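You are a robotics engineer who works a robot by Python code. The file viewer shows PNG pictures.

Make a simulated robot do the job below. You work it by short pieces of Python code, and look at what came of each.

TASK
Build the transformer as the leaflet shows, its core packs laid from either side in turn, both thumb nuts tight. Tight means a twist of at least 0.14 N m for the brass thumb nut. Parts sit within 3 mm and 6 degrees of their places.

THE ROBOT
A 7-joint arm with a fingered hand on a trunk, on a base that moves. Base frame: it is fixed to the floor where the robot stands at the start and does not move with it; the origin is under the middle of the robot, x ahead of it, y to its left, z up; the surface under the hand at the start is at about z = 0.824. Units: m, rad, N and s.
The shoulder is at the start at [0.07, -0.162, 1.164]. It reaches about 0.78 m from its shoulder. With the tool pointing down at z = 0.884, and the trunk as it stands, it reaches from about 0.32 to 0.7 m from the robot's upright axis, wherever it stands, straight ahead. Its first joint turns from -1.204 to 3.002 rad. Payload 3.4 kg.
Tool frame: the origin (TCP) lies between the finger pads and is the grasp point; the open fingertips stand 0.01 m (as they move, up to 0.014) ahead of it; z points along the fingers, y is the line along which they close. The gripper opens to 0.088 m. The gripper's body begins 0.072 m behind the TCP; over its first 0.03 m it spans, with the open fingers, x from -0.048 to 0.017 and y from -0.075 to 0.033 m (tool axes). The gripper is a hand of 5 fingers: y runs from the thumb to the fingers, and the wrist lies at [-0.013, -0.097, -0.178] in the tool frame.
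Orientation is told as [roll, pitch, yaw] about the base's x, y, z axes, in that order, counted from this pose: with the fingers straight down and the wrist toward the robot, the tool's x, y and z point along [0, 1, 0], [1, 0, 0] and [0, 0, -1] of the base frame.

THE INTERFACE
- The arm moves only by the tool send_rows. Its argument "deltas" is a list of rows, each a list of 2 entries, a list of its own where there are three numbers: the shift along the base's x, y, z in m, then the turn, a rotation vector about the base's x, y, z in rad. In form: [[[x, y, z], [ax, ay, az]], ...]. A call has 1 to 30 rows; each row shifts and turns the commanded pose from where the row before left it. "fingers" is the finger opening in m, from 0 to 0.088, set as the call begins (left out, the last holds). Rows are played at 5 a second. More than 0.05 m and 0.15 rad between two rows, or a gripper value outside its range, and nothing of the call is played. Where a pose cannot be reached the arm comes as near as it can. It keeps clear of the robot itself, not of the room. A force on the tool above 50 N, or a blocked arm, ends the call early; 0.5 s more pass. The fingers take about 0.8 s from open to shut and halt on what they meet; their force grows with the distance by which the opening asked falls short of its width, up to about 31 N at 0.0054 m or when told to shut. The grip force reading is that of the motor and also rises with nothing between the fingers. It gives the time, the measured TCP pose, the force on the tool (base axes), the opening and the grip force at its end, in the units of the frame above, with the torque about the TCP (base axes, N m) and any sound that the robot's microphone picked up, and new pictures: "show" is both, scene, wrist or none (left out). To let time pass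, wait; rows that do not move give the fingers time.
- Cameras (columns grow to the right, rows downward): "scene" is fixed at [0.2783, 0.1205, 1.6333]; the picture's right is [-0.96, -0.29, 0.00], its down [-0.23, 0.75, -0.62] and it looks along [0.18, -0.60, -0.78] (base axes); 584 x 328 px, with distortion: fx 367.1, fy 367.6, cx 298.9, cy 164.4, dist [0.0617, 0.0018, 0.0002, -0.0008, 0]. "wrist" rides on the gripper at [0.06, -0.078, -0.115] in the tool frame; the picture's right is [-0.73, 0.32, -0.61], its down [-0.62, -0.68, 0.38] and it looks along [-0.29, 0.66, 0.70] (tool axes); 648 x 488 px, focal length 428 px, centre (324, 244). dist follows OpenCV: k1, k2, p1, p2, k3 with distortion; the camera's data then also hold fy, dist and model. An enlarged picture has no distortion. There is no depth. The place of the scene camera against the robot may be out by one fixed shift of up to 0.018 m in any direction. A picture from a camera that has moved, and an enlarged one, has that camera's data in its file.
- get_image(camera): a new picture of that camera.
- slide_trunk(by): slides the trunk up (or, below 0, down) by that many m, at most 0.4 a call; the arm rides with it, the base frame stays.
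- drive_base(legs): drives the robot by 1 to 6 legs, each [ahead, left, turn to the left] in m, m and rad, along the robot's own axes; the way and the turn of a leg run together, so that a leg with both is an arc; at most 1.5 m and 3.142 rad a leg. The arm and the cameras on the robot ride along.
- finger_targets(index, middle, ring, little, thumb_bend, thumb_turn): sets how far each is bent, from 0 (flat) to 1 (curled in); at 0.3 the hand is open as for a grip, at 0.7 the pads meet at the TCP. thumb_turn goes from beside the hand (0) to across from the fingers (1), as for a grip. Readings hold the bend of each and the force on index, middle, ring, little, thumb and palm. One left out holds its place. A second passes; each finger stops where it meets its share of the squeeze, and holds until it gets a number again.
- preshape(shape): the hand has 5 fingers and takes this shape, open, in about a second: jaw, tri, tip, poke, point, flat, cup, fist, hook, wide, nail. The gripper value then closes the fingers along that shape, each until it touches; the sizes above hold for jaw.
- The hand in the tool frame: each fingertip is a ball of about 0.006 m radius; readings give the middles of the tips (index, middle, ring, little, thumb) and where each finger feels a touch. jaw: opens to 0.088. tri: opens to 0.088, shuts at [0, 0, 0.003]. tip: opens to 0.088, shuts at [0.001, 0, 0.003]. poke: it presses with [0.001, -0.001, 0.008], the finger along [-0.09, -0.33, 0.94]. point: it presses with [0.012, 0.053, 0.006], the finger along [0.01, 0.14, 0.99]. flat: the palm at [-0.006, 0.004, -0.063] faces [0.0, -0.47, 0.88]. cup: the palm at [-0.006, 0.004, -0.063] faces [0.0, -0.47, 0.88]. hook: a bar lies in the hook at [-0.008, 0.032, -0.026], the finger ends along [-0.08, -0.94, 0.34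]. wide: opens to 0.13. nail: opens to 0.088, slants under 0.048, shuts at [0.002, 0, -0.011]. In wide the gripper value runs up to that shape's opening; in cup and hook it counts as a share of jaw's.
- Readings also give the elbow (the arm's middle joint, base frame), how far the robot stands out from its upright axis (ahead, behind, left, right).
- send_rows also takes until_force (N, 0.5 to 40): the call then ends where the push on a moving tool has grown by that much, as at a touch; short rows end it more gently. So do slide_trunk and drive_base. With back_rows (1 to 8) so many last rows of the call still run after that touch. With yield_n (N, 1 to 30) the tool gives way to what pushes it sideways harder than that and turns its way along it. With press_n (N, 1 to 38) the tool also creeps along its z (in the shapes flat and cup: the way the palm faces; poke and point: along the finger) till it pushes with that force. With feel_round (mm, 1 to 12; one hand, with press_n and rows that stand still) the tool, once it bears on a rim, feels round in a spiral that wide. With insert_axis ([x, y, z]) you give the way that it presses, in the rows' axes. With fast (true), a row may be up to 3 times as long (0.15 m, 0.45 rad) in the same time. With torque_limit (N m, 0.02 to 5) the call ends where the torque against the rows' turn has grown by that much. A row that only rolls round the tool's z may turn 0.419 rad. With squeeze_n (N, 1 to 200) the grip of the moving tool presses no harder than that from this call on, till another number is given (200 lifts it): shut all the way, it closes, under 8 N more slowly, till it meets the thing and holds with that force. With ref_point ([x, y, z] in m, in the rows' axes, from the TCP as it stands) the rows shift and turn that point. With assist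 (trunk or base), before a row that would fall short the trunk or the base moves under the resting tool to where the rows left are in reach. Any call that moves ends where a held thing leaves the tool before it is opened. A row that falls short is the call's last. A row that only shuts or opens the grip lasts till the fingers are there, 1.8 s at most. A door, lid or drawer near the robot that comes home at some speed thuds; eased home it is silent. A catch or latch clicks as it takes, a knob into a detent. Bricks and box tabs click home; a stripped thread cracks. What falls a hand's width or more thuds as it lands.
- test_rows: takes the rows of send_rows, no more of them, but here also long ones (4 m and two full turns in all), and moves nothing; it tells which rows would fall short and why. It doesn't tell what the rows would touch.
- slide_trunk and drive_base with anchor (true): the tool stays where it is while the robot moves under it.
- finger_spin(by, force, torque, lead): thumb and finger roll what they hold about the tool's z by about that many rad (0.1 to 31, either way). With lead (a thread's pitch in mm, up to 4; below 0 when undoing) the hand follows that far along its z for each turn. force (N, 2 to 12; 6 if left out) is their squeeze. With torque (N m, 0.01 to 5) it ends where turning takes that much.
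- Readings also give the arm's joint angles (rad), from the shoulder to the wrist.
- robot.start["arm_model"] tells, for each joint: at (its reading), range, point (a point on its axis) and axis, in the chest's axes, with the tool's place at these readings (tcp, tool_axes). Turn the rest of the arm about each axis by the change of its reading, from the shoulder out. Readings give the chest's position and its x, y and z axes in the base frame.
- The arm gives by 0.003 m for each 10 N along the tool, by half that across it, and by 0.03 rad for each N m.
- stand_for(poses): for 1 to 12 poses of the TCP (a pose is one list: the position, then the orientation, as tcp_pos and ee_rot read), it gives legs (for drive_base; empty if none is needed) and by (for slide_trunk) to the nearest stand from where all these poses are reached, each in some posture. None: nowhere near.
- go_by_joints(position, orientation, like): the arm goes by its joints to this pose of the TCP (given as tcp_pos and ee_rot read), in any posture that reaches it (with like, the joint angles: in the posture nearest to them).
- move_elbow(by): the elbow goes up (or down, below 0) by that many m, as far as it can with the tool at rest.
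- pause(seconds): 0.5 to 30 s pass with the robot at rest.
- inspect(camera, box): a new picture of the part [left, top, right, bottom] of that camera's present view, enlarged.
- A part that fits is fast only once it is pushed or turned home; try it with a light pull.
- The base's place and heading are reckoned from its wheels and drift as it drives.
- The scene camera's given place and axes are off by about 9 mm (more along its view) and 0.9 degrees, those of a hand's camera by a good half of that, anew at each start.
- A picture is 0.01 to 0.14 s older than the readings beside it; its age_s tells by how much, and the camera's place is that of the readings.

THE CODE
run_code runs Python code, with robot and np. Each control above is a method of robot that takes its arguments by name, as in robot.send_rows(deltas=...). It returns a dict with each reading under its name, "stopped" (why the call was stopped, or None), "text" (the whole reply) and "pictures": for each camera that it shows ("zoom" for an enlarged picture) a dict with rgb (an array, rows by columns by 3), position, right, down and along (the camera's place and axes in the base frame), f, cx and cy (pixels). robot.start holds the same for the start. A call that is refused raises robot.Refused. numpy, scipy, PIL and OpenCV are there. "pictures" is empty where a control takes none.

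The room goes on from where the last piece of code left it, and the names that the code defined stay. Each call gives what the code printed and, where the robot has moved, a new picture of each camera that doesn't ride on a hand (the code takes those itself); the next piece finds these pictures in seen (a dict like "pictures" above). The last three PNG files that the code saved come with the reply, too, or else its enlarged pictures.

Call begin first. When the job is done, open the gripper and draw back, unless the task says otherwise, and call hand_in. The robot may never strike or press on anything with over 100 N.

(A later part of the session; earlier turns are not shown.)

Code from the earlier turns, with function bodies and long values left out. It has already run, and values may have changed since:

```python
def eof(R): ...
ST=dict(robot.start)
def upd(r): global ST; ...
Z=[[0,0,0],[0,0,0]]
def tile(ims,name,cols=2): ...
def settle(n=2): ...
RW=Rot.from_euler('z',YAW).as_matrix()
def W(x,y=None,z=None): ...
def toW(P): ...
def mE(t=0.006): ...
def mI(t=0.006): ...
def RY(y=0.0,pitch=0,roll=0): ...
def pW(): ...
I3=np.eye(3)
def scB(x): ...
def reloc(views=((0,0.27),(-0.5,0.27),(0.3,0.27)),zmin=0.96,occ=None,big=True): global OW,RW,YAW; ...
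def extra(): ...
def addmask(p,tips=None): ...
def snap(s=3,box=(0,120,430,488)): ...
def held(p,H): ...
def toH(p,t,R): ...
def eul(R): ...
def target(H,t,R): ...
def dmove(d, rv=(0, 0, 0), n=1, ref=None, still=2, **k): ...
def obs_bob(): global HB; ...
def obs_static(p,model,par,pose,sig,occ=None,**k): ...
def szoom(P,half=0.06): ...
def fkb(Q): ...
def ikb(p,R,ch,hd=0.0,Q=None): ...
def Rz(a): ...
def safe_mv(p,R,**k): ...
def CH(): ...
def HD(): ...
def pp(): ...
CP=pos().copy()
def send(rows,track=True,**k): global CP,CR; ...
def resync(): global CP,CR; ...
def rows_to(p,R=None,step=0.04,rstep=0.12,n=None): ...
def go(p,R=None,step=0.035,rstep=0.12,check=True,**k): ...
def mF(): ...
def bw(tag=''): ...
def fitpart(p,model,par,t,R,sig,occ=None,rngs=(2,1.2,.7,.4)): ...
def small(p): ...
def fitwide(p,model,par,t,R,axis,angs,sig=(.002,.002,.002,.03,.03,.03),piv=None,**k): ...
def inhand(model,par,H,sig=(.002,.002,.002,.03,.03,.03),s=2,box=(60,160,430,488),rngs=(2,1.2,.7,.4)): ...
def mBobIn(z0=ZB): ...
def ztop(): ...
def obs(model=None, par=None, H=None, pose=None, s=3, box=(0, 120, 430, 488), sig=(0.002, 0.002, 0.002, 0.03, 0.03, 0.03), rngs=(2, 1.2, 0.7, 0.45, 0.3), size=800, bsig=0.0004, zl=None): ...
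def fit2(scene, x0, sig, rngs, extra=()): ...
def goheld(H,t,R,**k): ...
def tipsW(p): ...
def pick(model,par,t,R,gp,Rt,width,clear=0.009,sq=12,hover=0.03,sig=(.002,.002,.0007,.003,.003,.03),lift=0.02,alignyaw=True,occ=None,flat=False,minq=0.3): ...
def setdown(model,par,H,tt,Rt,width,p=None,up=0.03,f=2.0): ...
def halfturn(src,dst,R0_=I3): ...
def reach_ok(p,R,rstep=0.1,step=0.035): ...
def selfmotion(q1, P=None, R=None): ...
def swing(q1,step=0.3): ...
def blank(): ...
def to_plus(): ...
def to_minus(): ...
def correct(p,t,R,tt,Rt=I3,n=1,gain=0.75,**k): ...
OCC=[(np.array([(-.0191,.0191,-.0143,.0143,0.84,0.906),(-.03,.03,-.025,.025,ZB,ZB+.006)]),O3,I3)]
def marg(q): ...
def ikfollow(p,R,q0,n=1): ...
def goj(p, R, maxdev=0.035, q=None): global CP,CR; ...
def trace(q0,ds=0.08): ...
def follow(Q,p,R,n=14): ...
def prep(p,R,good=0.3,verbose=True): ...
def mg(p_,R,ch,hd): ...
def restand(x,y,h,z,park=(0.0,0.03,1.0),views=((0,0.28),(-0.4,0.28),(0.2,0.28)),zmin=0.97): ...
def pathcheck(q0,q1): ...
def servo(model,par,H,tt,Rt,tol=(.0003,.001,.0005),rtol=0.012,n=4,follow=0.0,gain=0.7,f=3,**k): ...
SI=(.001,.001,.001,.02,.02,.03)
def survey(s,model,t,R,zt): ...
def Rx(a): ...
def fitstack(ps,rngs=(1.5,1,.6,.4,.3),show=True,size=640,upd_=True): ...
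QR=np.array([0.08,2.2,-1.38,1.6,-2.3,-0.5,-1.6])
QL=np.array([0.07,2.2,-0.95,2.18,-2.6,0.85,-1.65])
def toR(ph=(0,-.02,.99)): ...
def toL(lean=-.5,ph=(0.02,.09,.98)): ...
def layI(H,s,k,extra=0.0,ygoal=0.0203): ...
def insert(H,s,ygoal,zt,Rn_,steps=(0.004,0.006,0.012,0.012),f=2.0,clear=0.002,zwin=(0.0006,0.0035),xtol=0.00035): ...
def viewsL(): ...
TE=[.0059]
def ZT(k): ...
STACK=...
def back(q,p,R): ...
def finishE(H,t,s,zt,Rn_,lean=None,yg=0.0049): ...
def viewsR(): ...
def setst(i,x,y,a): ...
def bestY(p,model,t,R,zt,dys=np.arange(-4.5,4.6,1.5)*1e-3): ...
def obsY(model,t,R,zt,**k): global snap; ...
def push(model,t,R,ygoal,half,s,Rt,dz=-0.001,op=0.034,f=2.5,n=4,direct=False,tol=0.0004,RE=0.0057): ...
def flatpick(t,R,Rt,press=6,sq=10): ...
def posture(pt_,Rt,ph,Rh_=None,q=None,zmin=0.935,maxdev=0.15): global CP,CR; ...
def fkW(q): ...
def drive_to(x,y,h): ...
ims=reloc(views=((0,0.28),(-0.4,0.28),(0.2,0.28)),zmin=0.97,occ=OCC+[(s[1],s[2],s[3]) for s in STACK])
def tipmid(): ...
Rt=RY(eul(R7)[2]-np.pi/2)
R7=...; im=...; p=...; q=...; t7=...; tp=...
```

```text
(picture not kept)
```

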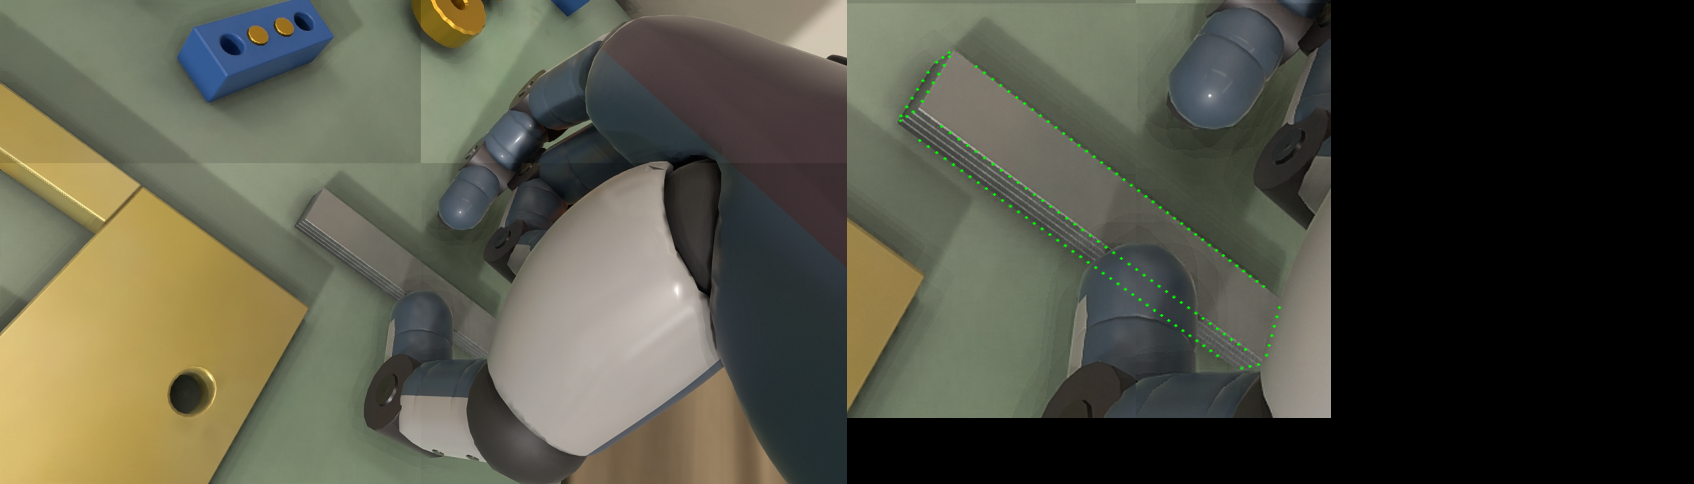

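```python
blank()
r=dmove([0,0,-0.016],n=10,until_force=2); bw('touch' if r['stopped'] else 'no touch'); print(ST['finger forces'])
r=send([Z]*3,press_n=3); bw('pressed'); print(ST['finger forces'],ST['fingertips'][0],ST['fingertips'][4])
p=snap(2,(0,120,430,488)); t7,R7,q,im=fitpart(p,mI,TE,t7,R7,(.002,.002,.0007,.003,.003,.03)); print(np.round(t7*1000,1),q,np.round((tipsW(p)-t7)*1000,1).tolist())
r=send([Z]*6,fingers=0.0,squeeze_n=5,press_n=3); bw('shut'); print(ST['finger forces'],ST['fingertips'][0],ST['fingertips'][4])
p2=snap(2,(0,120,430,488)); t7,R7,q,im2=fitpart(p2,mI,TE,t7,R7,(.002,.002,.0007,.03,.03,.03)); print(np.round(t7*1000,1),eul(R7),q,np.round((tipsW(p2)-t7)*1000,1).tolist())
H=toH(p2,t7,R7)
dmove([0,0,0.016],n=2,still=3); bw('lifted'); print(ST['finger forces'])
p,t,R,H,im3=inhand(mI,TE,H,box=(0,120,430,488),rngs=(3,2,1.2,.7,.4))
tile([small(p2),im3],'a.png')
```

```text
touch W [  92.4 -212.8  819.4] [-0.001  0.004  0.026] F [-0.4  0.   1.4] w 0.021 g 0.0 stopped in row 10: the force on the tool changed by as much  touch: [[0.0058, 0.0133, -0.0044], -, -, -, -]
[1.5, 0.1, 0.1, 0.0, 0.0, 0.0]
pressed W [  93.2 -211.   819.9] [-0.001  0.002  0.026] F [-1.   0.5  3. ] w 0.0202 g 0.0  touch: [[0.0045, 0.013, -0.0036], -, -, -, -]
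[2.8, 0.0, 0.0, 0.2, 0.0, 0.0] [0.0018, 0.0163, -0.0103] [0.0007, -0.0171, -0.0107]
[  92.8 -209.8  830. ] [(66, 111)] [[16.6, 0.0, 0.5], [-16.7, -1.9, 1.0]]
shut W [  93.2 -211.3  818.6] [-0.001  0.004  0.026] F [ 0.6 -0.1  2.8] w 0.0065 g 4.2  touch: [[0.0034, 0.0058, -0.0072], -, -, -, [0.0015, -0.0074, -0.011]]
[7.2, 0.0, 0.1, 0.1, 4.1, 0.0] [0.0026, 0.0066, -0.0107] [0.0015, -0.012, -0.0116]
[  91.6 -209.2  829.8] [0.0126 0.0036 1.6255] [(50, 111)] [[8.1, 0.9, 0.2], [-10.5, -0.7, 1.2]]
lifted W [  92.4 -210.3  834. ] [-0.001  0.004  0.024] F [-0.5 -0.2  0. ] w 0.0047 g 4.9  touch: [[0.0022, 0.0016, -0.0067], -, -, -, [0.0027, -0.0085, -0.0093]]
[4.0, 0.0, 0.0, 0.1, 4.1, 0.0]
in hand [ 2.1 -1.2 -9.2] at [  90.7 -208.3  843.5] [-0.0148  0.0218  1.6287] [(40, 111)]
at 1005 s; pictures: scene, z.png, a.png
```

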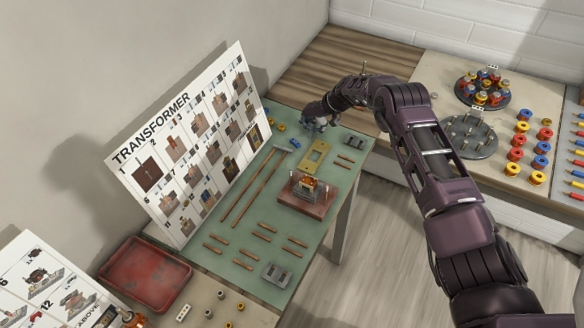

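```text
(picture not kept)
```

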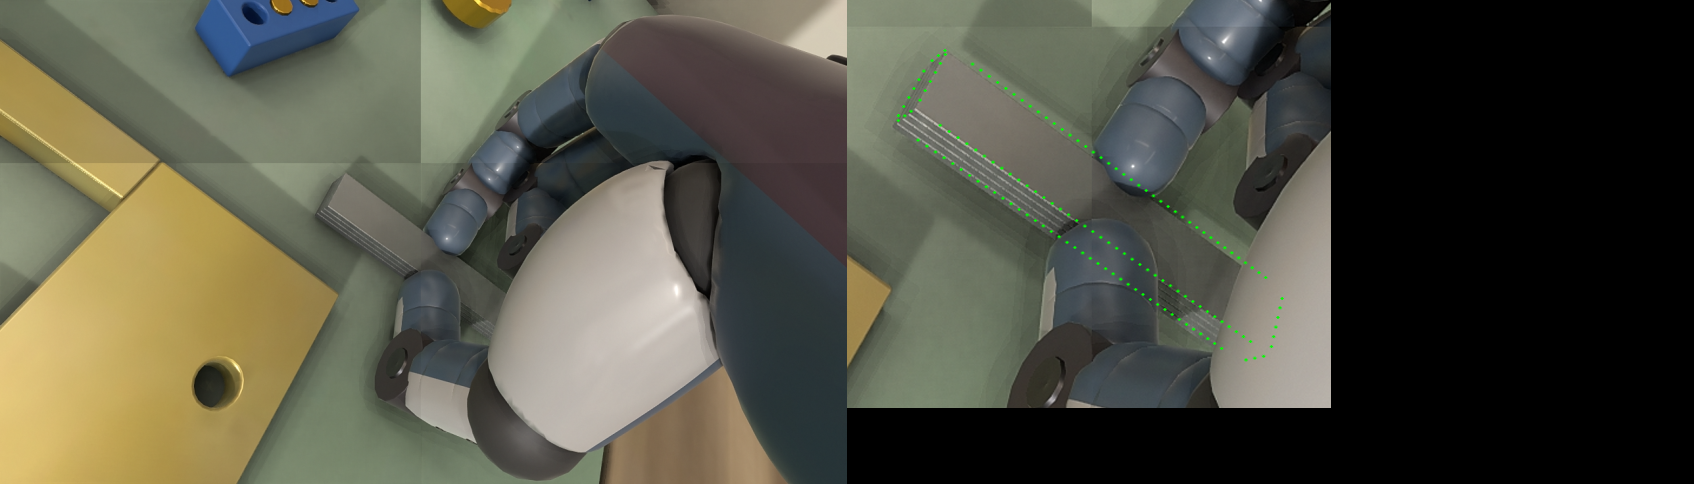

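```python
blank()
for i in range(2):
    settle(5); bw(); print(ST['fingertips'][0],ST['fingertips'][4])
    p,t,R,H,im3=inhand(mI,TE,H,box=(0,120,430,488))
tile([im3],'a.png')
```

```text
W [  92.4 -210.5  834. ] [-0.001  0.004  0.024] F [-0.1  0.2 -0.3] w 0.0047 g 5.1  touch: [[0.0022, 0.0023, -0.0086], -, -, -, [0.0024, -0.0079, -0.0102]]
[0.003, 0.0072, -0.0097] [0.0018, -0.0118, -0.0107]
in hand [ 2.2 -2.1 -9.7] at [  89.8 -208.4  844. ] [0.0166 0.0268 1.6251] [(51, 111)]
 W [  92.4 -210.5  834. ] [-0.001  0.004  0.024] F [-0.1  0.3 -0.3] w 0.0047 g 5.2  touch: [[0.0018, 0.0023, -0.0085], -, -, -, [0.0012, -0.0083, -0.0108]]
[0.003, 0.0072, -0.0097] [0.0018, -0.0118, -0.0107]
in hand [ 2.3 -2.2 -9.9] at [  89.7 -208.3  844.2] [0.0223 0.0301 1.6229] [(51, 111)]
at 1008 s; pictures: scene, z.png, a.png
```

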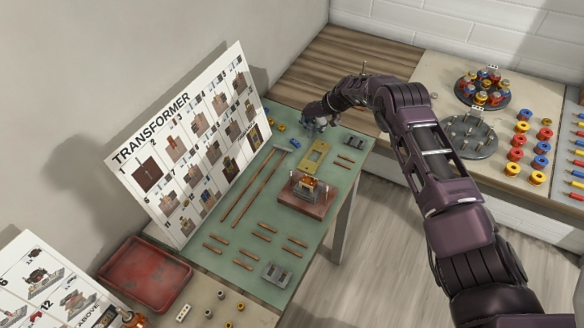

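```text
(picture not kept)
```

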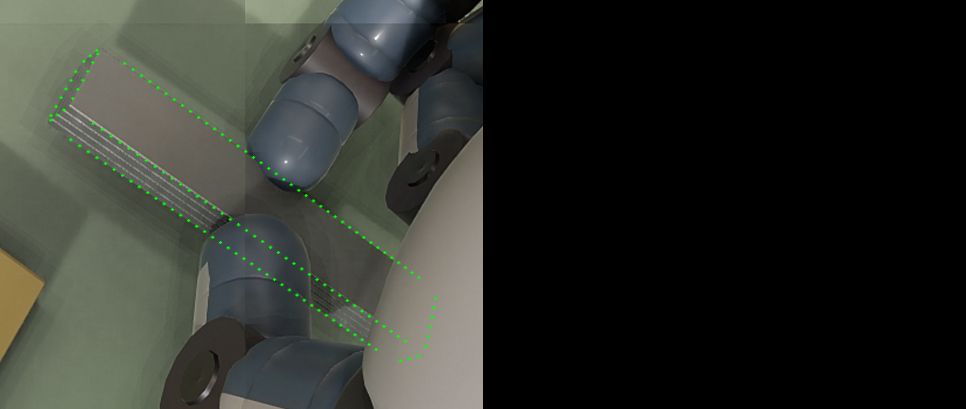

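```python
blank()
goheld(H,[t[0],t[1],.852],R,step=0.006)
RI=Rz(np.pi/2+0.45)
goheld(H,[-.038,-.149,.852],RI,step=0.012,rstep=0.05); bw(); print(ST['joint angles'])
p,t,R,H,im3=inhand(mI,TE,H,box=(0,120,430,488))
tile([small(p),im3],'a.png')
```

```text
W [ -37.2 -149.1  841.4] [ 0.031 -0.02   0.43 ] F [-0.1 -0.2 -0.7] w 0.0047 g 4.5  touch: [[0.002, 0.0024, -0.0083], -, -, -, [0.0021, -0.0074, -0.0088]]
[-0.098, 2.014, -1.508, 1.487, -2.047, -0.813, -2.332]
in hand [ 2.2 -1.7 -8.7] at [ -39.2 -148.2  851.1] [0.0139 0.0159 2.0382] [(46, 111)]
at 1012 s; pictures: scene, z.png, a.png
```

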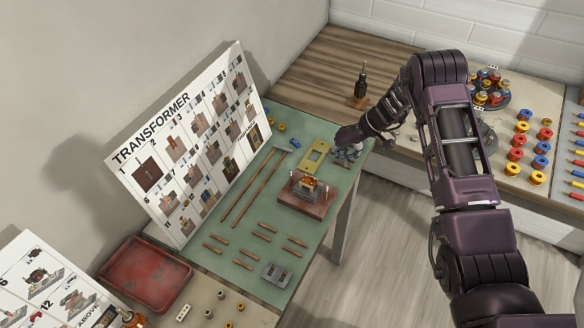

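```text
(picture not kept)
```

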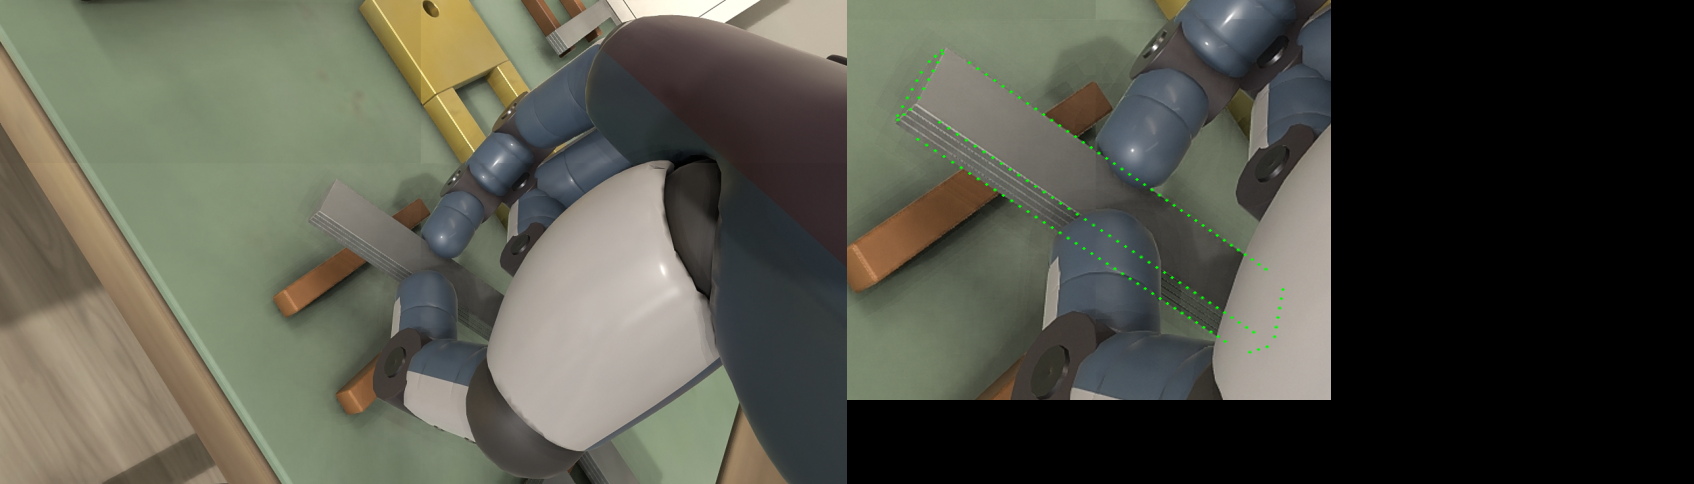

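```python
blank()
k_=p['rgb'].shape[1]/small(p).shape[1] if hasattr(small(p),'shape') else 1
goheld(H,[-.038,-.149,.8395],RI,step=0.004)
p,t,R,H,im3=inhand(mI,TE,H,box=(0,120,430,488))
r=dmove([0,0,-0.005],n=5,until_force=1.2); settle(1); bw('down')
p,t,R,H,im3=inhand(mI,TE,H,box=(0,120,430,488))
send([Z]*4,fingers=0.018); dmove([0,0,0.02],n=3)
p=snap(2,(0,120,430,488)); t7,R7,q,im=fitpart(p,mI,TE,[t[0],t[1],.8368],Rz(eul(R)[2]),(.002,.002,.001,.003,.003,.03),rngs=(3,2,1.2,.7,.4)); print('lies at',np.round(t7*1000,1),eul(R7),q)
tile([small(p),im],'a.png')
```

```text
in hand [ 2.3 -1.9 -8.7] at [ -38.7 -149.6  839.6] [-0.0014  0.0031  2.0208] [(48, 111)]
down W [ -36.4 -150.4  827.7] [ 0.046 -0.033  0.413] F [ 0.3  0.4 -0.4] w 0.0048 g 4.9  touch: [[0.0024, 0.0016, -0.0089], -, -, -, [0.0017, -0.0077, -0.0092]]
in hand [ 2.3 -1.9 -8.8] at [ -39.6 -149.5  836.5] [-0.0066  0.0023  2.0162] [(49, 111)]
lies at [ -39.8 -149.6  836.4] [-0.0007 -0.0001  2.0061] [(68, 111)]
at 1018 s; pictures: scene, z.png, a.png
```

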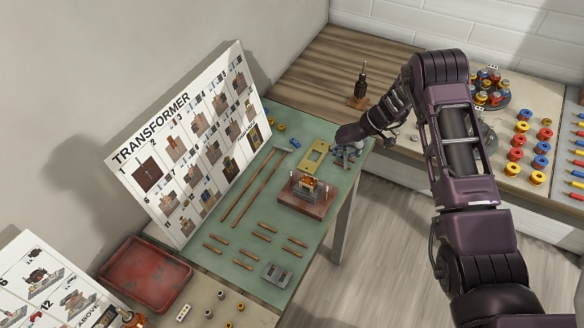

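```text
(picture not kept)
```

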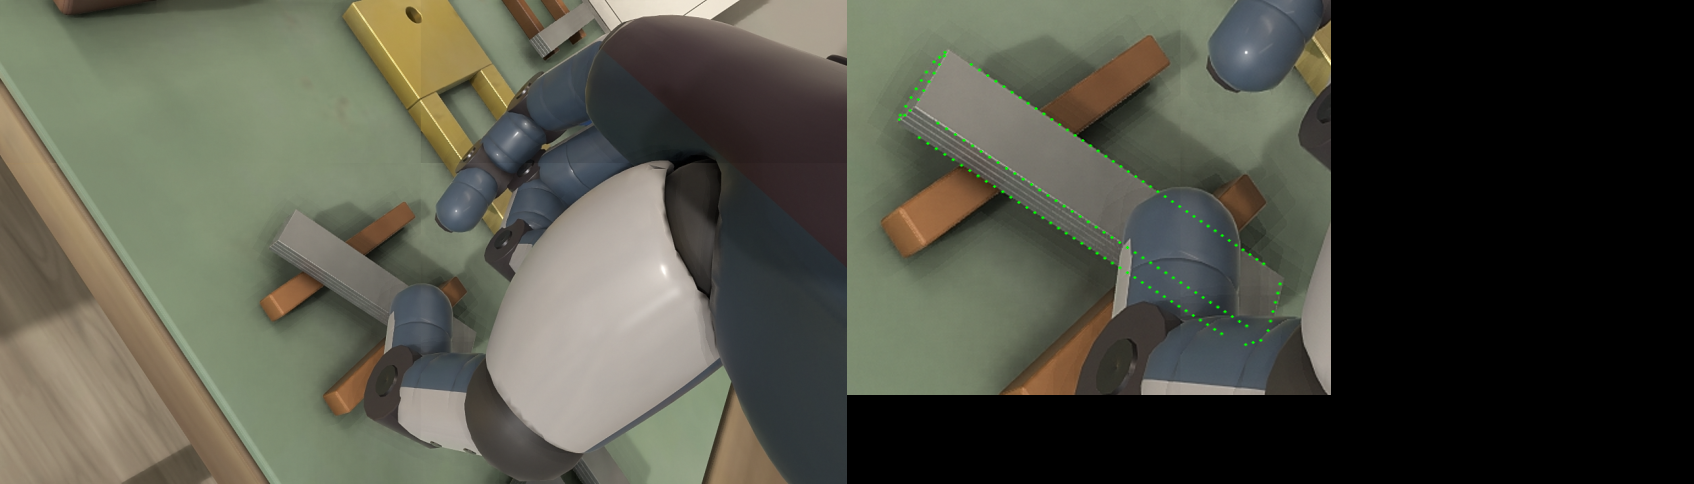

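```python
blank()
dmove([0,0,0.04],n=2)
upd(robot.preshape(shape='tip')); send([Z]*3,fingers=0.066)
yI=eul(R7)[2]-np.pi; RIp=Rz(yI); Rt=RY(yI,0,-0.25)
go([-.04,-.15,.91],RY(-0.3)); print(ST['joint angles'])
print(prep([-.04,-.15,.84],Rt))
go([-.04,-.15,.90],Rt); print(ST['joint angles'])
p,t,R,H,im=pick(mI,TE,t7,RIp,[0,0,-.0027],Rt,0.06,clear=0.006,sq=10)
tile([small(p),im],'a.png')
```

```text
[-0.019, 2.327, -1.459, 1.908, -1.264, -0.342, -2.485]
prep: now 0.05 best 0.06 k -9 [-1.06  2.5  -0.95  1.84  0.2  -0.14 -2.64]
0.061079200327534
[-0.819, 2.569, -1.091, 1.923, 0.276, -0.089, -2.878]
seen [ -40.4 -150.6  837.1] [ 0.0005 -0.0015 -1.1354] [(99, 111)]
off [-1.   0.1 -3.2] [(99, 111)]
off [ 0.6 -0.5  0.3] [(94, 111)]
shut W [ -39.6 -150.3  836.9] [-0.239  0.006 -1.115] F [-0.1  0.   0.1] w 0.055 g 10.0  touch: [[-0.0006, 0.0294, 0.0027], -, -, -, [-0.0001, -0.0306, 0.0032]]
lifted W [ -40.3 -149.6  857.6] [-0.239  0.006 -1.115] F [-0.3  0.2 -0.4] w 0.055 g 9.8  touch: [[-0.0001, 0.0287, 0.0027], -, -, -, [0.0001, -0.0303, 0.0029]]
[0.0, 0.0326, 0.0033] [0.0003, -0.0345, 0.003]
in hand [-0.7 -0.1  0.5] at [ -41.5 -150.2  855.9] [ 0.001  -0.0035 -1.1241] [(85, 111)]
at 1034 s; pictures: scene, z.png, a.png
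```

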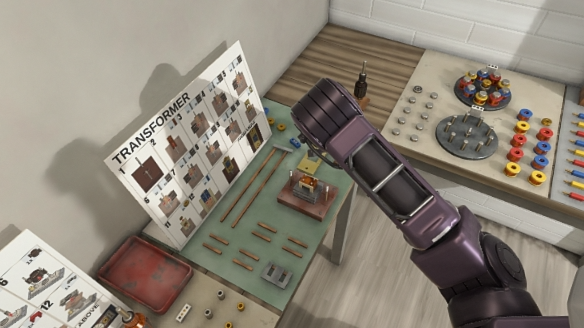

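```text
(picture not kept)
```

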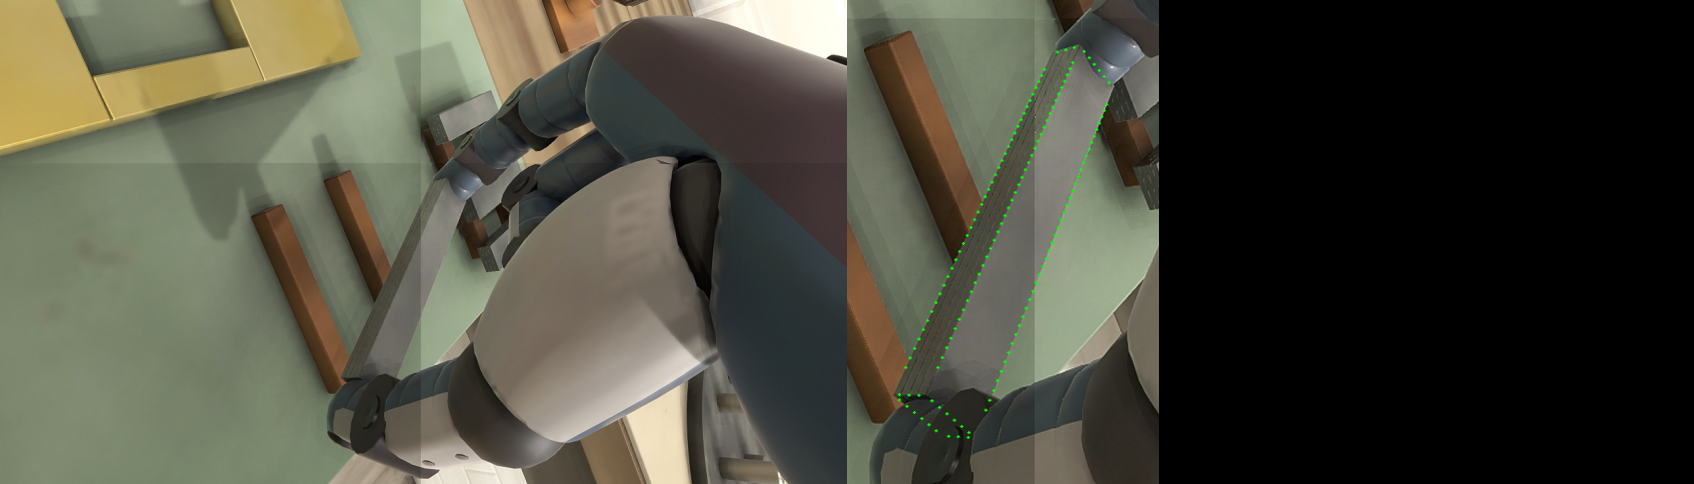

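```python
blank()
goheld(H,[-.04,-.15,.93],R,step=0.02); print(ST['joint angles'])
goheld(H,[-.02,-.12,.96],I3,step=0.02,rstep=0.09); print(ST['joint angles']); bw()
tp,Rt=target(H,[0,.02,ZT(6)],I3)
print(prep(tp,RW@Rt)); print(ST['joint angles'])
print(np.round(ikfollow(W(tp),RW@Rt,QL)[0],2),ikfollow(W(tp),RW@Rt,QL)[1])
```

```text
UNREACH [-0.039 -0.15   0.93 ] would fall short: row 2, 3, 4 (row 2: joint 2, 7 at its end (1 is at the shoulder); short by 0.004 m and 0.0 rad; another posture of the arm reaches the last pose; with assist the robot looks for a place from which the rows are in reach)
Traceback (most recent call last):
  File "code154", line 3, in <module>
    goheld(H,[-.04,-.15,.93],R,step=0.02); print(ST['joint angles'])
    ~~~~~~^^^^^^^^^^^^^^^^^^^^^^^^^^^^^^^
  File "code57", line 59, in goheld
    tp,Rt=target(H,t,R); return go(tp,RW@Rt,**k)
                                ~~^^^^^^^^^^^^^^
  File "code52", line 25, in go
    if 'every row' not in s: print('UNREACH',np.round(p,3),s); raise RuntimeError('unreachable')
                                                               ^^^^^^^^^^^^^^^^^^^^^^^^^^^^^^^^^
RuntimeError: unreachable
at 1034 s; pictures: scene, z.png
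```

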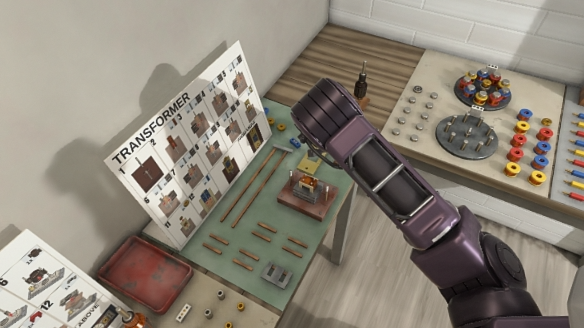

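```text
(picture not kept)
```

```python
blank()
r=upd(robot.slide_trunk(by=0.11)); resync(); bw(); print(ST['joint angles'],CH())
T=trace(np.array(ST['joint angles'],float)); ks=sorted(T)
for k in ks[::6]+[ks[-1]]: print(k,np.round(T[k],2),round(marg(T[k]),2))
for ph,Rh in [((-.04,-.15,.965),RY(-.5,0,-.25)),((-.04,-.15,.965),RY(0,0,-.25)),((0,-.1,.975),RY(0,0,-.25))]:
    print(reach_ok(ph,Rh)); q,m=ikfollow(W(ph),Rh,QL); print(np.round(q,2),m,np.round(pathcheck(np.array(ST['joint angles']),q),3))
```

```text
W [ -39.2 -149.9  965.6] [-0.239  0.006 -1.115] F [-0.4 -0.2 -0.4] w 0.055 g 9.7  touch: [[-0.0006, 0.0291, 0.0033], -, -, -, [0.0006, -0.0305, 0.0027]]
[-0.937, 2.529, -1.023, 1.895, 0.209, -0.129, -2.73] [-0.0127 -0.0139  1.2246]
-4 [-0.91  2.51 -1.02  1.89  0.42 -0.14 -2.97] 0.04
1 [-0.94  2.53 -1.02  1.9   0.16 -0.13 -2.67] 0.03
(True, 'every row is in reach')
[ 0.63  2.12 -1.51  1.99 -2.48  0.7  -1.53] 0.3853693419484152 [0.943 0.223 0.08  1.337]
(True, 'every row is in reach')
[ 0.98  2.21 -1.75  1.92 -2.38  0.36 -2.24] 0.36004375566477975 [0.948 0.222 0.062 1.311]
(True, 'every row is in reach')
[ 0.83  2.1  -1.54  1.98 -2.41  0.51 -2.08] 0.4494876326432662 [0.949 0.185 0.068 1.316]
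at 1036 s; pictures: scene, z.png
```

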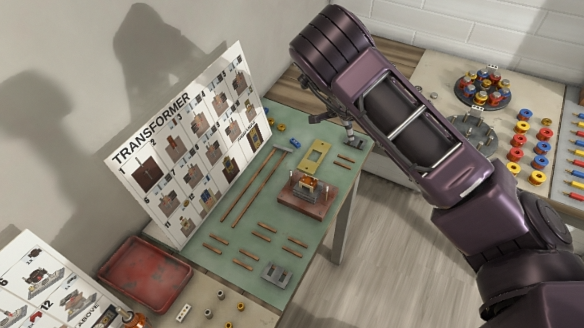

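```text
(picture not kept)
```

```python
blank()
tp,Rt=target(H,[0,.02,ZT(6)],I3); Rt=RW@Rt
for z in (1.08,1.12,1.16,1.2,1.225):
    q,m=ikb(W(tp),Rt,np.array([*CH()[:2],z]),HD(),Q=np.array([QL,QR],float)); q2,m2=ikb(W(0,-.03,.885),RY(0,0,.1),np.array([*CH()[:2],z]),HD(),Q=np.array([QL,QR],float)); q3,m3=ikb(W(-.038,-.235,.84),RY(0,0,.1),np.array([*CH()[:2],z]),HD(),Q=np.array([QL,QR],float)); print(z,np.round(q,2),round(m,2),np.round(q2,2),round(m2,2),round(m3,2))
q,m=ikfollow(W(0,-.1,.975),Rt,QL)
print(posture(None,Rt,(0,-.1,.975),q=q)); bw()
```

```text
1.08 [ 0.38  2.16 -0.95  2.3  -2.36  0.77 -1.74] 0.21 [ 0.33  2.29 -1.24  2.04 -2.15  0.02 -1.85] 0.27 0.55
1.12 [ 0.4   2.04 -1.04  2.28 -2.52  0.82 -1.67] 0.24 [ 0.58  2.15 -1.38  2.02 -2.19  0.17 -1.96] 0.42 0.65
1.16 [ 0.77  1.89 -1.39  2.23 -2.6   0.92 -1.76] 0.26 [ 0.85  2.05 -1.6   1.98 -2.28  0.27 -1.99] 0.52 0.66
1.2 [ 0.97  1.8  -1.66  2.17 -2.73  0.93 -1.71] 0.13 [ 1.13  1.98 -1.87  1.92 -2.39  0.3  -1.98] 0.47 0.6
1.225 [ 1.08  1.75 -1.84  2.12 -2.81  0.92 -1.66] 0.06 [ 1.33  1.95 -2.07  1.87 -2.45  0.31 -1.98] 0.41 0.58
posture [ 0.77  2.11 -1.51  1.97 -2.39  0.47 -2.07] hover [ 0.77  2.11 -1.51  1.97 -2.39  0.47 -2.07] zmin 0.95 leaf 0.185 dev 0.064 elbow 1.32
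Traceback (most recent call last):
  File "code156", line 7, in <module>
    print(posture(None,Rt,(0,-.1,.975),q=q)); bw()
          ~~~~~~~^^^^^^^^^^^^^^^^^^^^^^^^^^
  File "code135", line 16, in posture
    r=upd(robot.go_by_joints(position=list(W(ph)),orientation=list(eof(Rh_)),like=list(qh))); CP=W(ph); CR=Rh_.copy(); settle(1); print('  ->',ST['joint angles'],r['stopped']); return True
          ~~~~~~~~~~~~~~~~~~^^^^^^^^^^^^^^^^^^^^^^^^^^^^^^^^^^^^^^^^^^^^^^^^^^^^^^^^^^^^^^^
Refused: it found no way there; nothing moved
at 1036 s; pictures: scene, z.png
```

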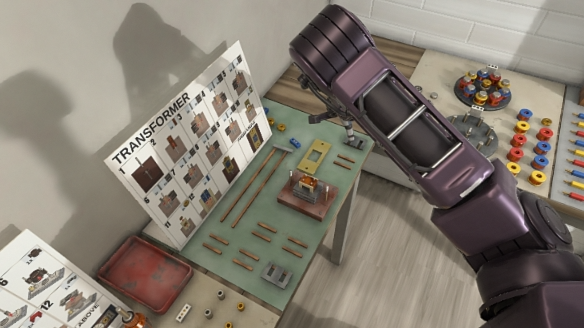

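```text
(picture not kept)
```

```python
blank()
go([0,-.1,.975],Rt,step=0.02,rstep=0.09); bw(); print(ST['joint angles'],ST['elbow'])
r=upd(robot.slide_trunk(by=1.15-CH()[2],anchor=True)); resync(); print(r['stopped'],ST['joint angles'],CH()); bw()
print(prep(tp,Rt)); print(ST['joint angles'])
```

```text
W [  -0.6 -100.6  975.1] [-0.243  0.012  0.008] F [ 0.6  0.1 -0.7] w 0.0548 g 10.4  touch: [[0.0, 0.0295, 0.0029], -, -, -, [0.0013, -0.0308, 0.0027]]
[-0.656, 2.403, -1.122, 1.983, -0.876, -0.663, -2.876] [0.3106, -0.306, 1.3834]
None [-0.438, 2.564, -1.253, 2.014, -1.162, -0.529, -2.637] [-0.0133 -0.0151  1.1498]
 W [  -1.  -101.   976.4] [-0.243  0.012  0.007] F [0.7 0.2 0.5] w 0.0548 g 9.9  touch: [[-0.0007, 0.0289, 0.0027], -, -, -, [0.0, -0.0311, 0.0028]]
prep: now -0.13 best -0.07 k -4 [-0.84  2.64 -0.81  2.25 -0.41 -0.76 -3.05]
   joints [-0.272, 2.52, -1.23, 2.016, -1.098, -0.377, -2.798] elbow [0.244, -0.3056, 1.3712]
-0.07460351922841779
[-0.272, 2.52, -1.23, 2.016, -1.098, -0.377, -2.798]
at 1042 s; pictures: scene, z.png
```

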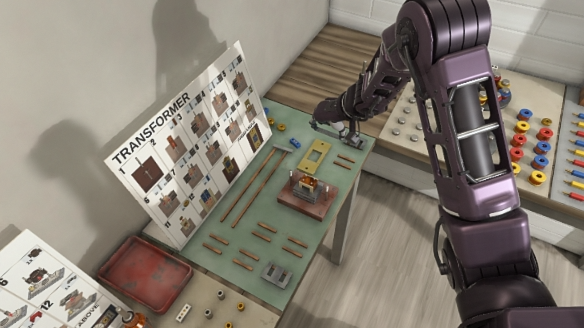

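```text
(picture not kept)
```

```python
blank()
q,m=ikfollow(W(tp),Rt,QL); print(np.round(q,2),m)
try: print(posture(None,Rt,(0,-.08,.985),q=q))
except robot.Refused as e: print(e)
bw(); print(ST['joint angles'])
```

```text
[ 0.57  1.93 -1.22  2.25 -2.59  0.89 -1.7 ] 0.2658526773373482
posture [ 0.57  1.93 -1.22  2.25 -2.59  0.89 -1.7 ] hover [ 0.4   2.34 -1.18  2.06 -2.13  0.34 -2.08] zmin 0.952 leaf 0.187 dev 0.033 elbow 1.34
it found no way there; nothing moved
 W [  -1.5 -101.6  976.7] [-0.243  0.012  0.007] F [ 0.6 -0.4 -0.3] w 0.0548 g 10.4  touch: [[-0.0006, 0.029, 0.003], -, -, -, [0.0005, -0.0311, 0.0031]]
[-0.272, 2.52, -1.23, 2.016, -1.098, -0.377, -2.798]
at 1042 s; pictures: scene, z.png
```

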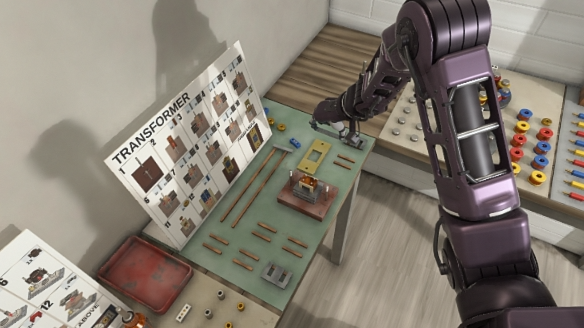

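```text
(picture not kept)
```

```python
blank()
def segmove(q1_,n=4):
    q0=np.array(ST['joint angles'],float)
    for s in np.linspace(0,1,n+1)[1:]:
        q=q0+(q1_-q0)*s; pw,Rb=fkW(q)
        try: r=upd(robot.go_by_joints(position=list(W(pw)),orientation=list(eof(Rb)),like=list(q)))
        except robot.Refused as e: print('refused',s,e,np.round(q,2)); resync(); return False
        print(round(s,2),np.round(pw,3),ST['joint angles'],r['stopped'],np.round(np.abs(np.array(ST['joint angles'])-q).max(),2))
        if r['stopped'] or np.abs(np.array(ST['joint angles'])-q).max()>0.5: resync(); return False
    resync(); return True
qh=back(q,W(0,-.08,.985),Rt); segmove(qh,4); bw()
```

```text
0.25 [-0.018 -0.082  0.969] [-0.122, 2.491, -1.22, 2.04, -1.306, -0.215, -2.66] None 0.05
0.5 [-0.025 -0.073  0.967] [0.082, 2.436, -1.201, 2.046, -1.475, 0.007, -2.581] None 0.14
0.75 [-0.019 -0.074  0.97 ] [0.227, 2.395, -1.189, 2.059, -1.874, 0.168, -2.253] None 0.01
1.0 [-0.    -0.08   0.985] [0.4, 2.353, -1.173, 2.073, -2.121, 0.353, -2.08] None 0.01
 W [  0.5 -81.4 985.5] [-0.239  0.011  0.004] F [ 0.8 -0.6 -0.3] w 0.0548 g 9.6  touch: [[-0.0003, 0.0279, 0.0027], -, -, -, [-0.0002, -0.0317, 0.0032]]
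at 1046 s; pictures: scene, z.png
```

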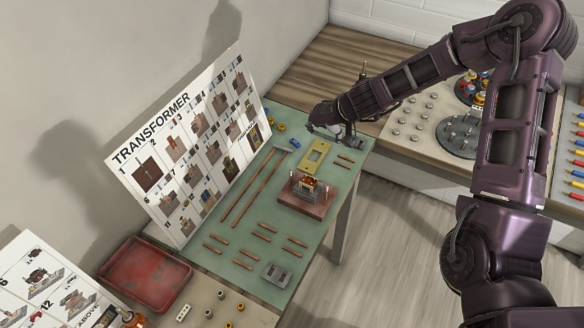

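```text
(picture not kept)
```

```python
blank()
goheld(H,[0,.04,.95],I3,step=0.02); print(ST['joint angles'])
goheld(H,[0,.04,.915],I3,step=0.015); print(ST['joint angles'])
p,t,R,H,xb,im=obs(mI,TE,H,sig=SI,zl=ZT(5),rngs=(3,2,1.2,.7,.45,.3))
tile([small(p),im],'a.png')
```

```text
[0.443, 2.075, -0.915, 2.347, -2.342, 0.927, -1.77]
[0.431, 1.983, -0.998, 2.323, -2.487, 0.942, -1.693]
cam [0.3 0.4 0. ] bob [-0.51 -0.53] 0.0 [(75, 95), (38, 54), (87, 87)] part [ -0.49  41.26 914.63] [-0.0199  0.0056  0.0003]
at 1049 s; pictures: scene, z.png, a.png
```

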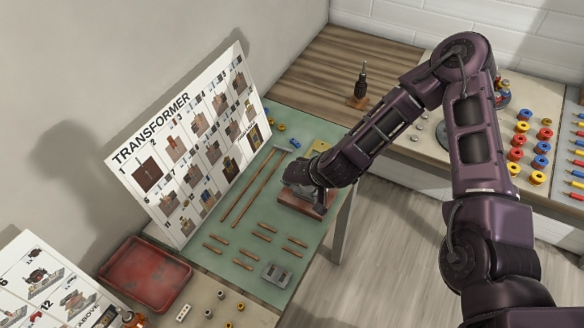

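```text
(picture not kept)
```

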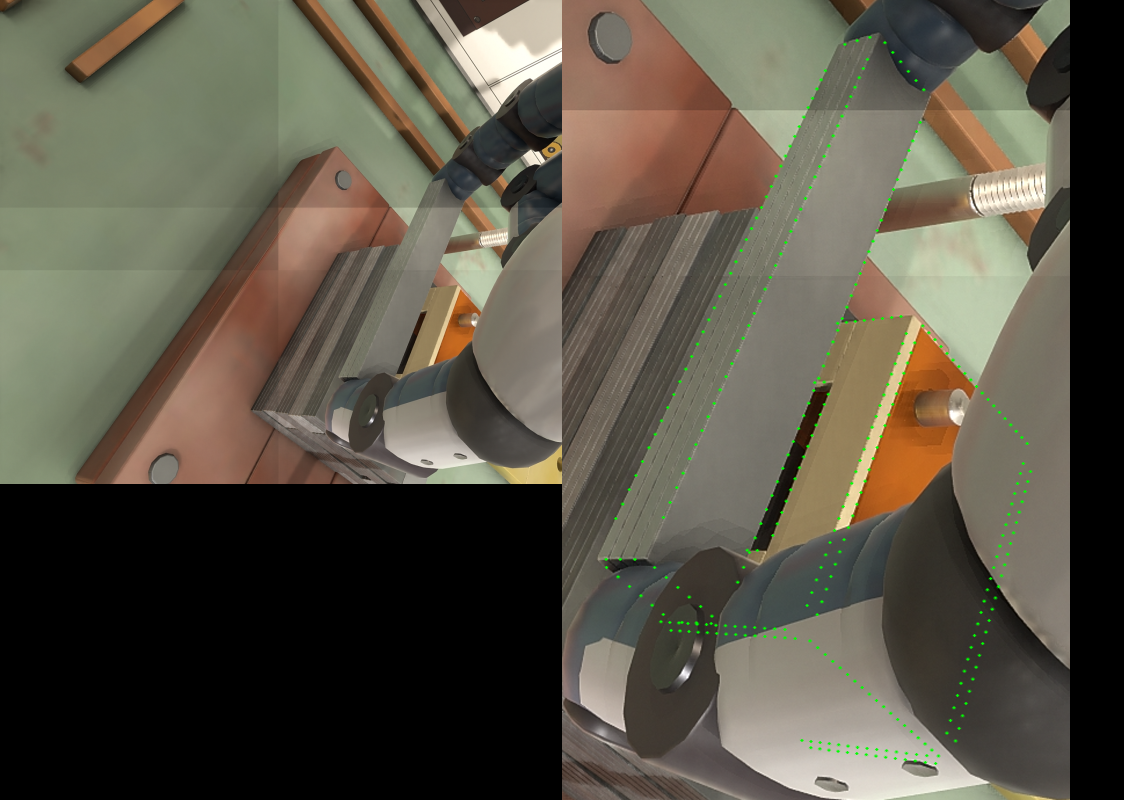

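```python
blank()
t,R,ims=layI(H,+1,6,ygoal=0.020)
tile(ims,'a.png')
```

```text
[0.442, 1.972, -1.103, 2.285, -2.595, 0.864, -1.627]
cam [ 0.7 -0.   0.1] bob [-0.57 -0.57] 0.003 [(75, 99), (28, 28), (86, 87)] part [ -1.32  29.05 894.85] [-0.0052 -0.0043  0.0021]
cam [0.5 0.2 0.5] bob [-0.54 -0.58] 0.003 [(71, 91), (24, 24), (86, 87)] part [ -0.35  21.56 889.68] [-0.0087 -0.0025 -0.0001]
cam [0.7 0.4 0.7] bob [-0.51 -0.6 ] 0.003 [(70, 87), (26, 26), (86, 87)] part [ -0.27  20.49 888.89] [-0.0095 -0.0006 -0.0015]
 W [ -0.8  19.5 888.2] [-0.218  0.002  0.011] F [-0.1 -0.1 -0.2] w 0.0548 g 9.5  touch: [[0.0002, 0.0286, 0.0033], -, -, -, [0.001, -0.0311, 0.0034]]
down W [ -0.1  21.  884. ] [-0.218  0.002  0.011] F [ 0.2 -0.4  1. ] w 0.0548 g 9.7  touch: [[0.0002, 0.0285, 0.004], -, -, -, [-0.0001, -0.0308, 0.0029]]
cam [-0.1  0.5  0.6] bob [-0.48 -0.56] 0.002 [(66, 86), (25, 25), (82, 86)] part [ -0.84  20.65 884.34] [ 0.0209 -0.0012 -0.0017]
cam [ 0.  -0.1  0.1] bob [-0.44 -0.55] 0.002 [(86, 118), (29, 33), (94, 95)] part [ -0.92  20.76 884.59] [-0.0004 -0.0004  0.0009]
at 1057 s; pictures: scene, z.png, a.png
```

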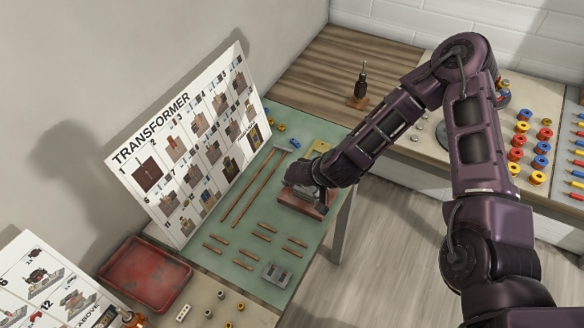

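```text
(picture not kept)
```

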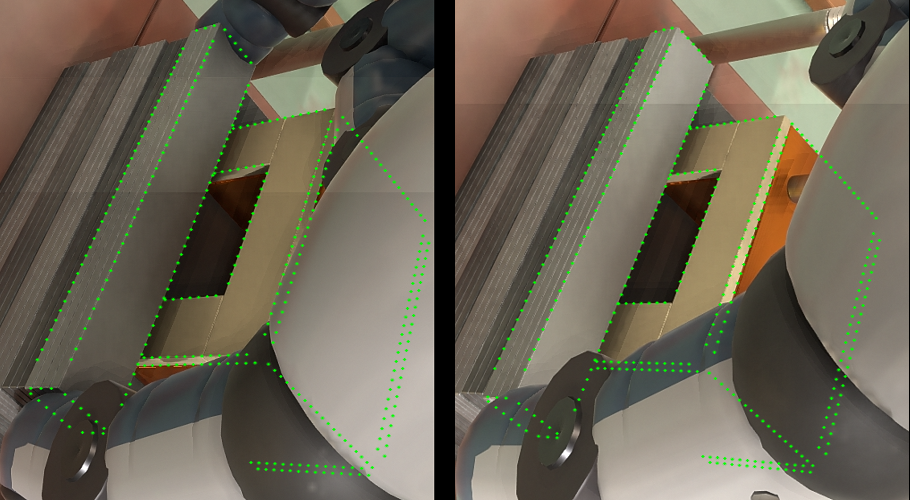

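```python
blank()
STACK.append((*mI(*TE),np.array([t[0],t[1],ZT(6)]),Rz(eul(R)[2])))
c=toW(CP); go([c[0],c[1],.96],None,step=0.02)
go([0,-.06,.97],RY(0,0,-.05),step=0.03); print(ST['joint angles'])
Rt=RY(0,0,.1)
go([-.03,-.2,.93],Rt); print(ST['joint angles']); print(prep([-.038,-.235,.84],Rt))
p,t,R,H,im=pick(mE,TE,[-.038,-.230,.8372],I3,[0,-.005,-.0025],Rt,0.06,sq=12,sig=(.003,.003,.0007,.003,.003,.05))
tile([small(p),im],'a.png')
```

```text
[0.353, 2.339, -1.225, 2.04, -2.056, 0.14, -2.032]
[0.093, 2.15, -1.623, 1.473, -2.143, -0.677, -1.852]
prep: now 0.53 best 0.53 k 0 [ 0.18  1.83 -1.8   1.15 -2.06 -0.76 -1.91]
0.529657044972136
seen [ -37.4 -230.2  837.7] [ 0.0004 -0.0032 -0.0003] [(221, 252)]
off [ 0.1  0.1 -2.6] [(208, 251)]
off [-0.4  0.2  0.1] [(206, 251)]
shut W [ -37.5 -236.4  837.5] [ 0.096 -0.002  0.003] F [-0.1 -0.1  0.2] w 0.0541 g 11.9  touch: [[0.0001, 0.0294, 0.0032], -, -, -, [0.0002, -0.0295, 0.0035]]
lifted W [ -38.4 -236.   856.7] [0.103 0.004 0.002] F [-0.1  0.  -0.9] w 0.0544 g 11.7  touch: [[0.0, 0.0298, 0.0029], -, -, -, [-0.0004, -0.0298, 0.0029]]
[-0.0001, 0.0326, 0.0028] [0.0001, -0.0346, 0.0028]
in hand [ 5.5 -0.4  1.3] at [ -38.1 -229.9  856.2] [-0.0403 -0.0007  0.0019] [(186, 251)]
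at 1070 s; pictures: scene, z.png, a.png
```

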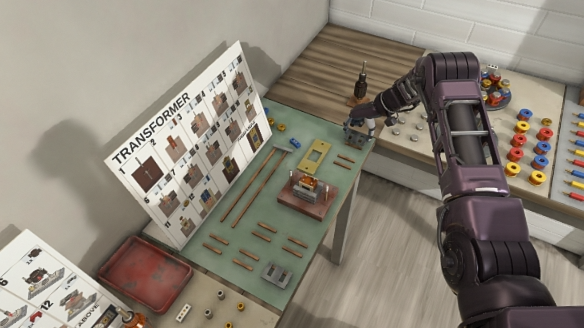

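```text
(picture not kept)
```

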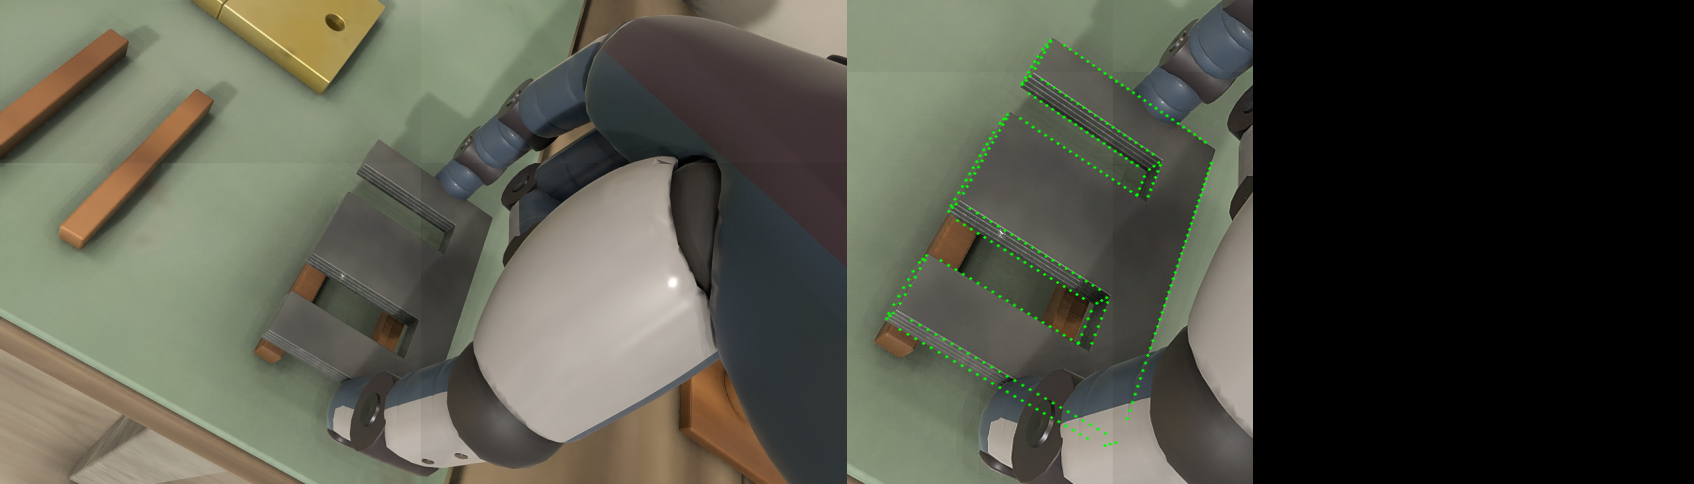

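```python
blank()
goheld(H,[-.03,-.2,.90],I3,step=0.02)
goheld(H,[0,-.07,.90],I3,step=0.02); print(ST['joint angles'])
tp,Rt=target(H,[0,-.016,ZT(6)],I3); print(prep(tp,RW@Rt))
goheld(H,[0,-.043,ZT(6)+.005],I3,step=0.01)
p,t,R,H,xb,im=servo(mE,TE,H,[0,-.0365,ZT(6)+.002],I3,tol=(.0005,.001,.001),rtol=.015,n=3,follow=1,zl=ZT(5)); bw()
tile([small(p),im],'a.png')
```

```text
[0.264, 2.145, -1.381, 1.836, -1.979, -0.192, -2.07]
prep: now 0.51 best 0.51 k 0 [ 0.85  2.06 -1.58  1.99 -2.13  0.26 -2.1 ]
0.5088427573952061
cam [1.4 0.4 0.1] bob [-0.59 -0.52] 0.0 [(196, 247), (144, 145), (194, 198)] part [  1.39 -43.01 889.08] [-0.0068 -0.0023 -0.0018]
cam [0.6 0.1 0.7] bob [-0.44 -0.52] -0.001 [(188, 250), (143, 145), (195, 199)] part [  0.78 -37.61 888.09] [-0.0067 -0.0005 -0.001 ]
cam [ 0.2 -0.1  0.1] bob [-0.78 -0.52] -0.0 [(206, 259), (144, 144), (197, 199)] part [ -0.41 -36.96 887.09] [-0.0111 -0.0017 -0.0019]
 W [  0.3 -42.7 887.7] [0.145 0.003 0.002] F [-0.7  0.2 -1.2] w 0.0544 g 12.2  touch: [[0.0001, 0.0303, 0.0042], -, -, -, [-0.0004, -0.0298, 0.003]]
at 1076 s; pictures: scene, z.png, a.png
```

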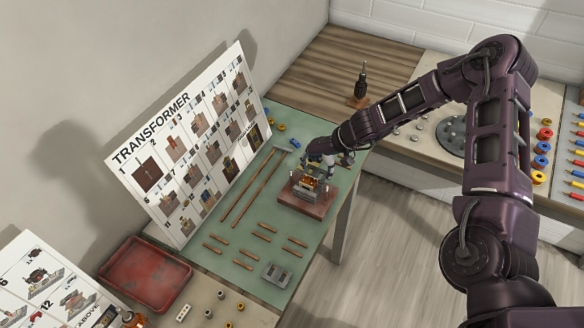

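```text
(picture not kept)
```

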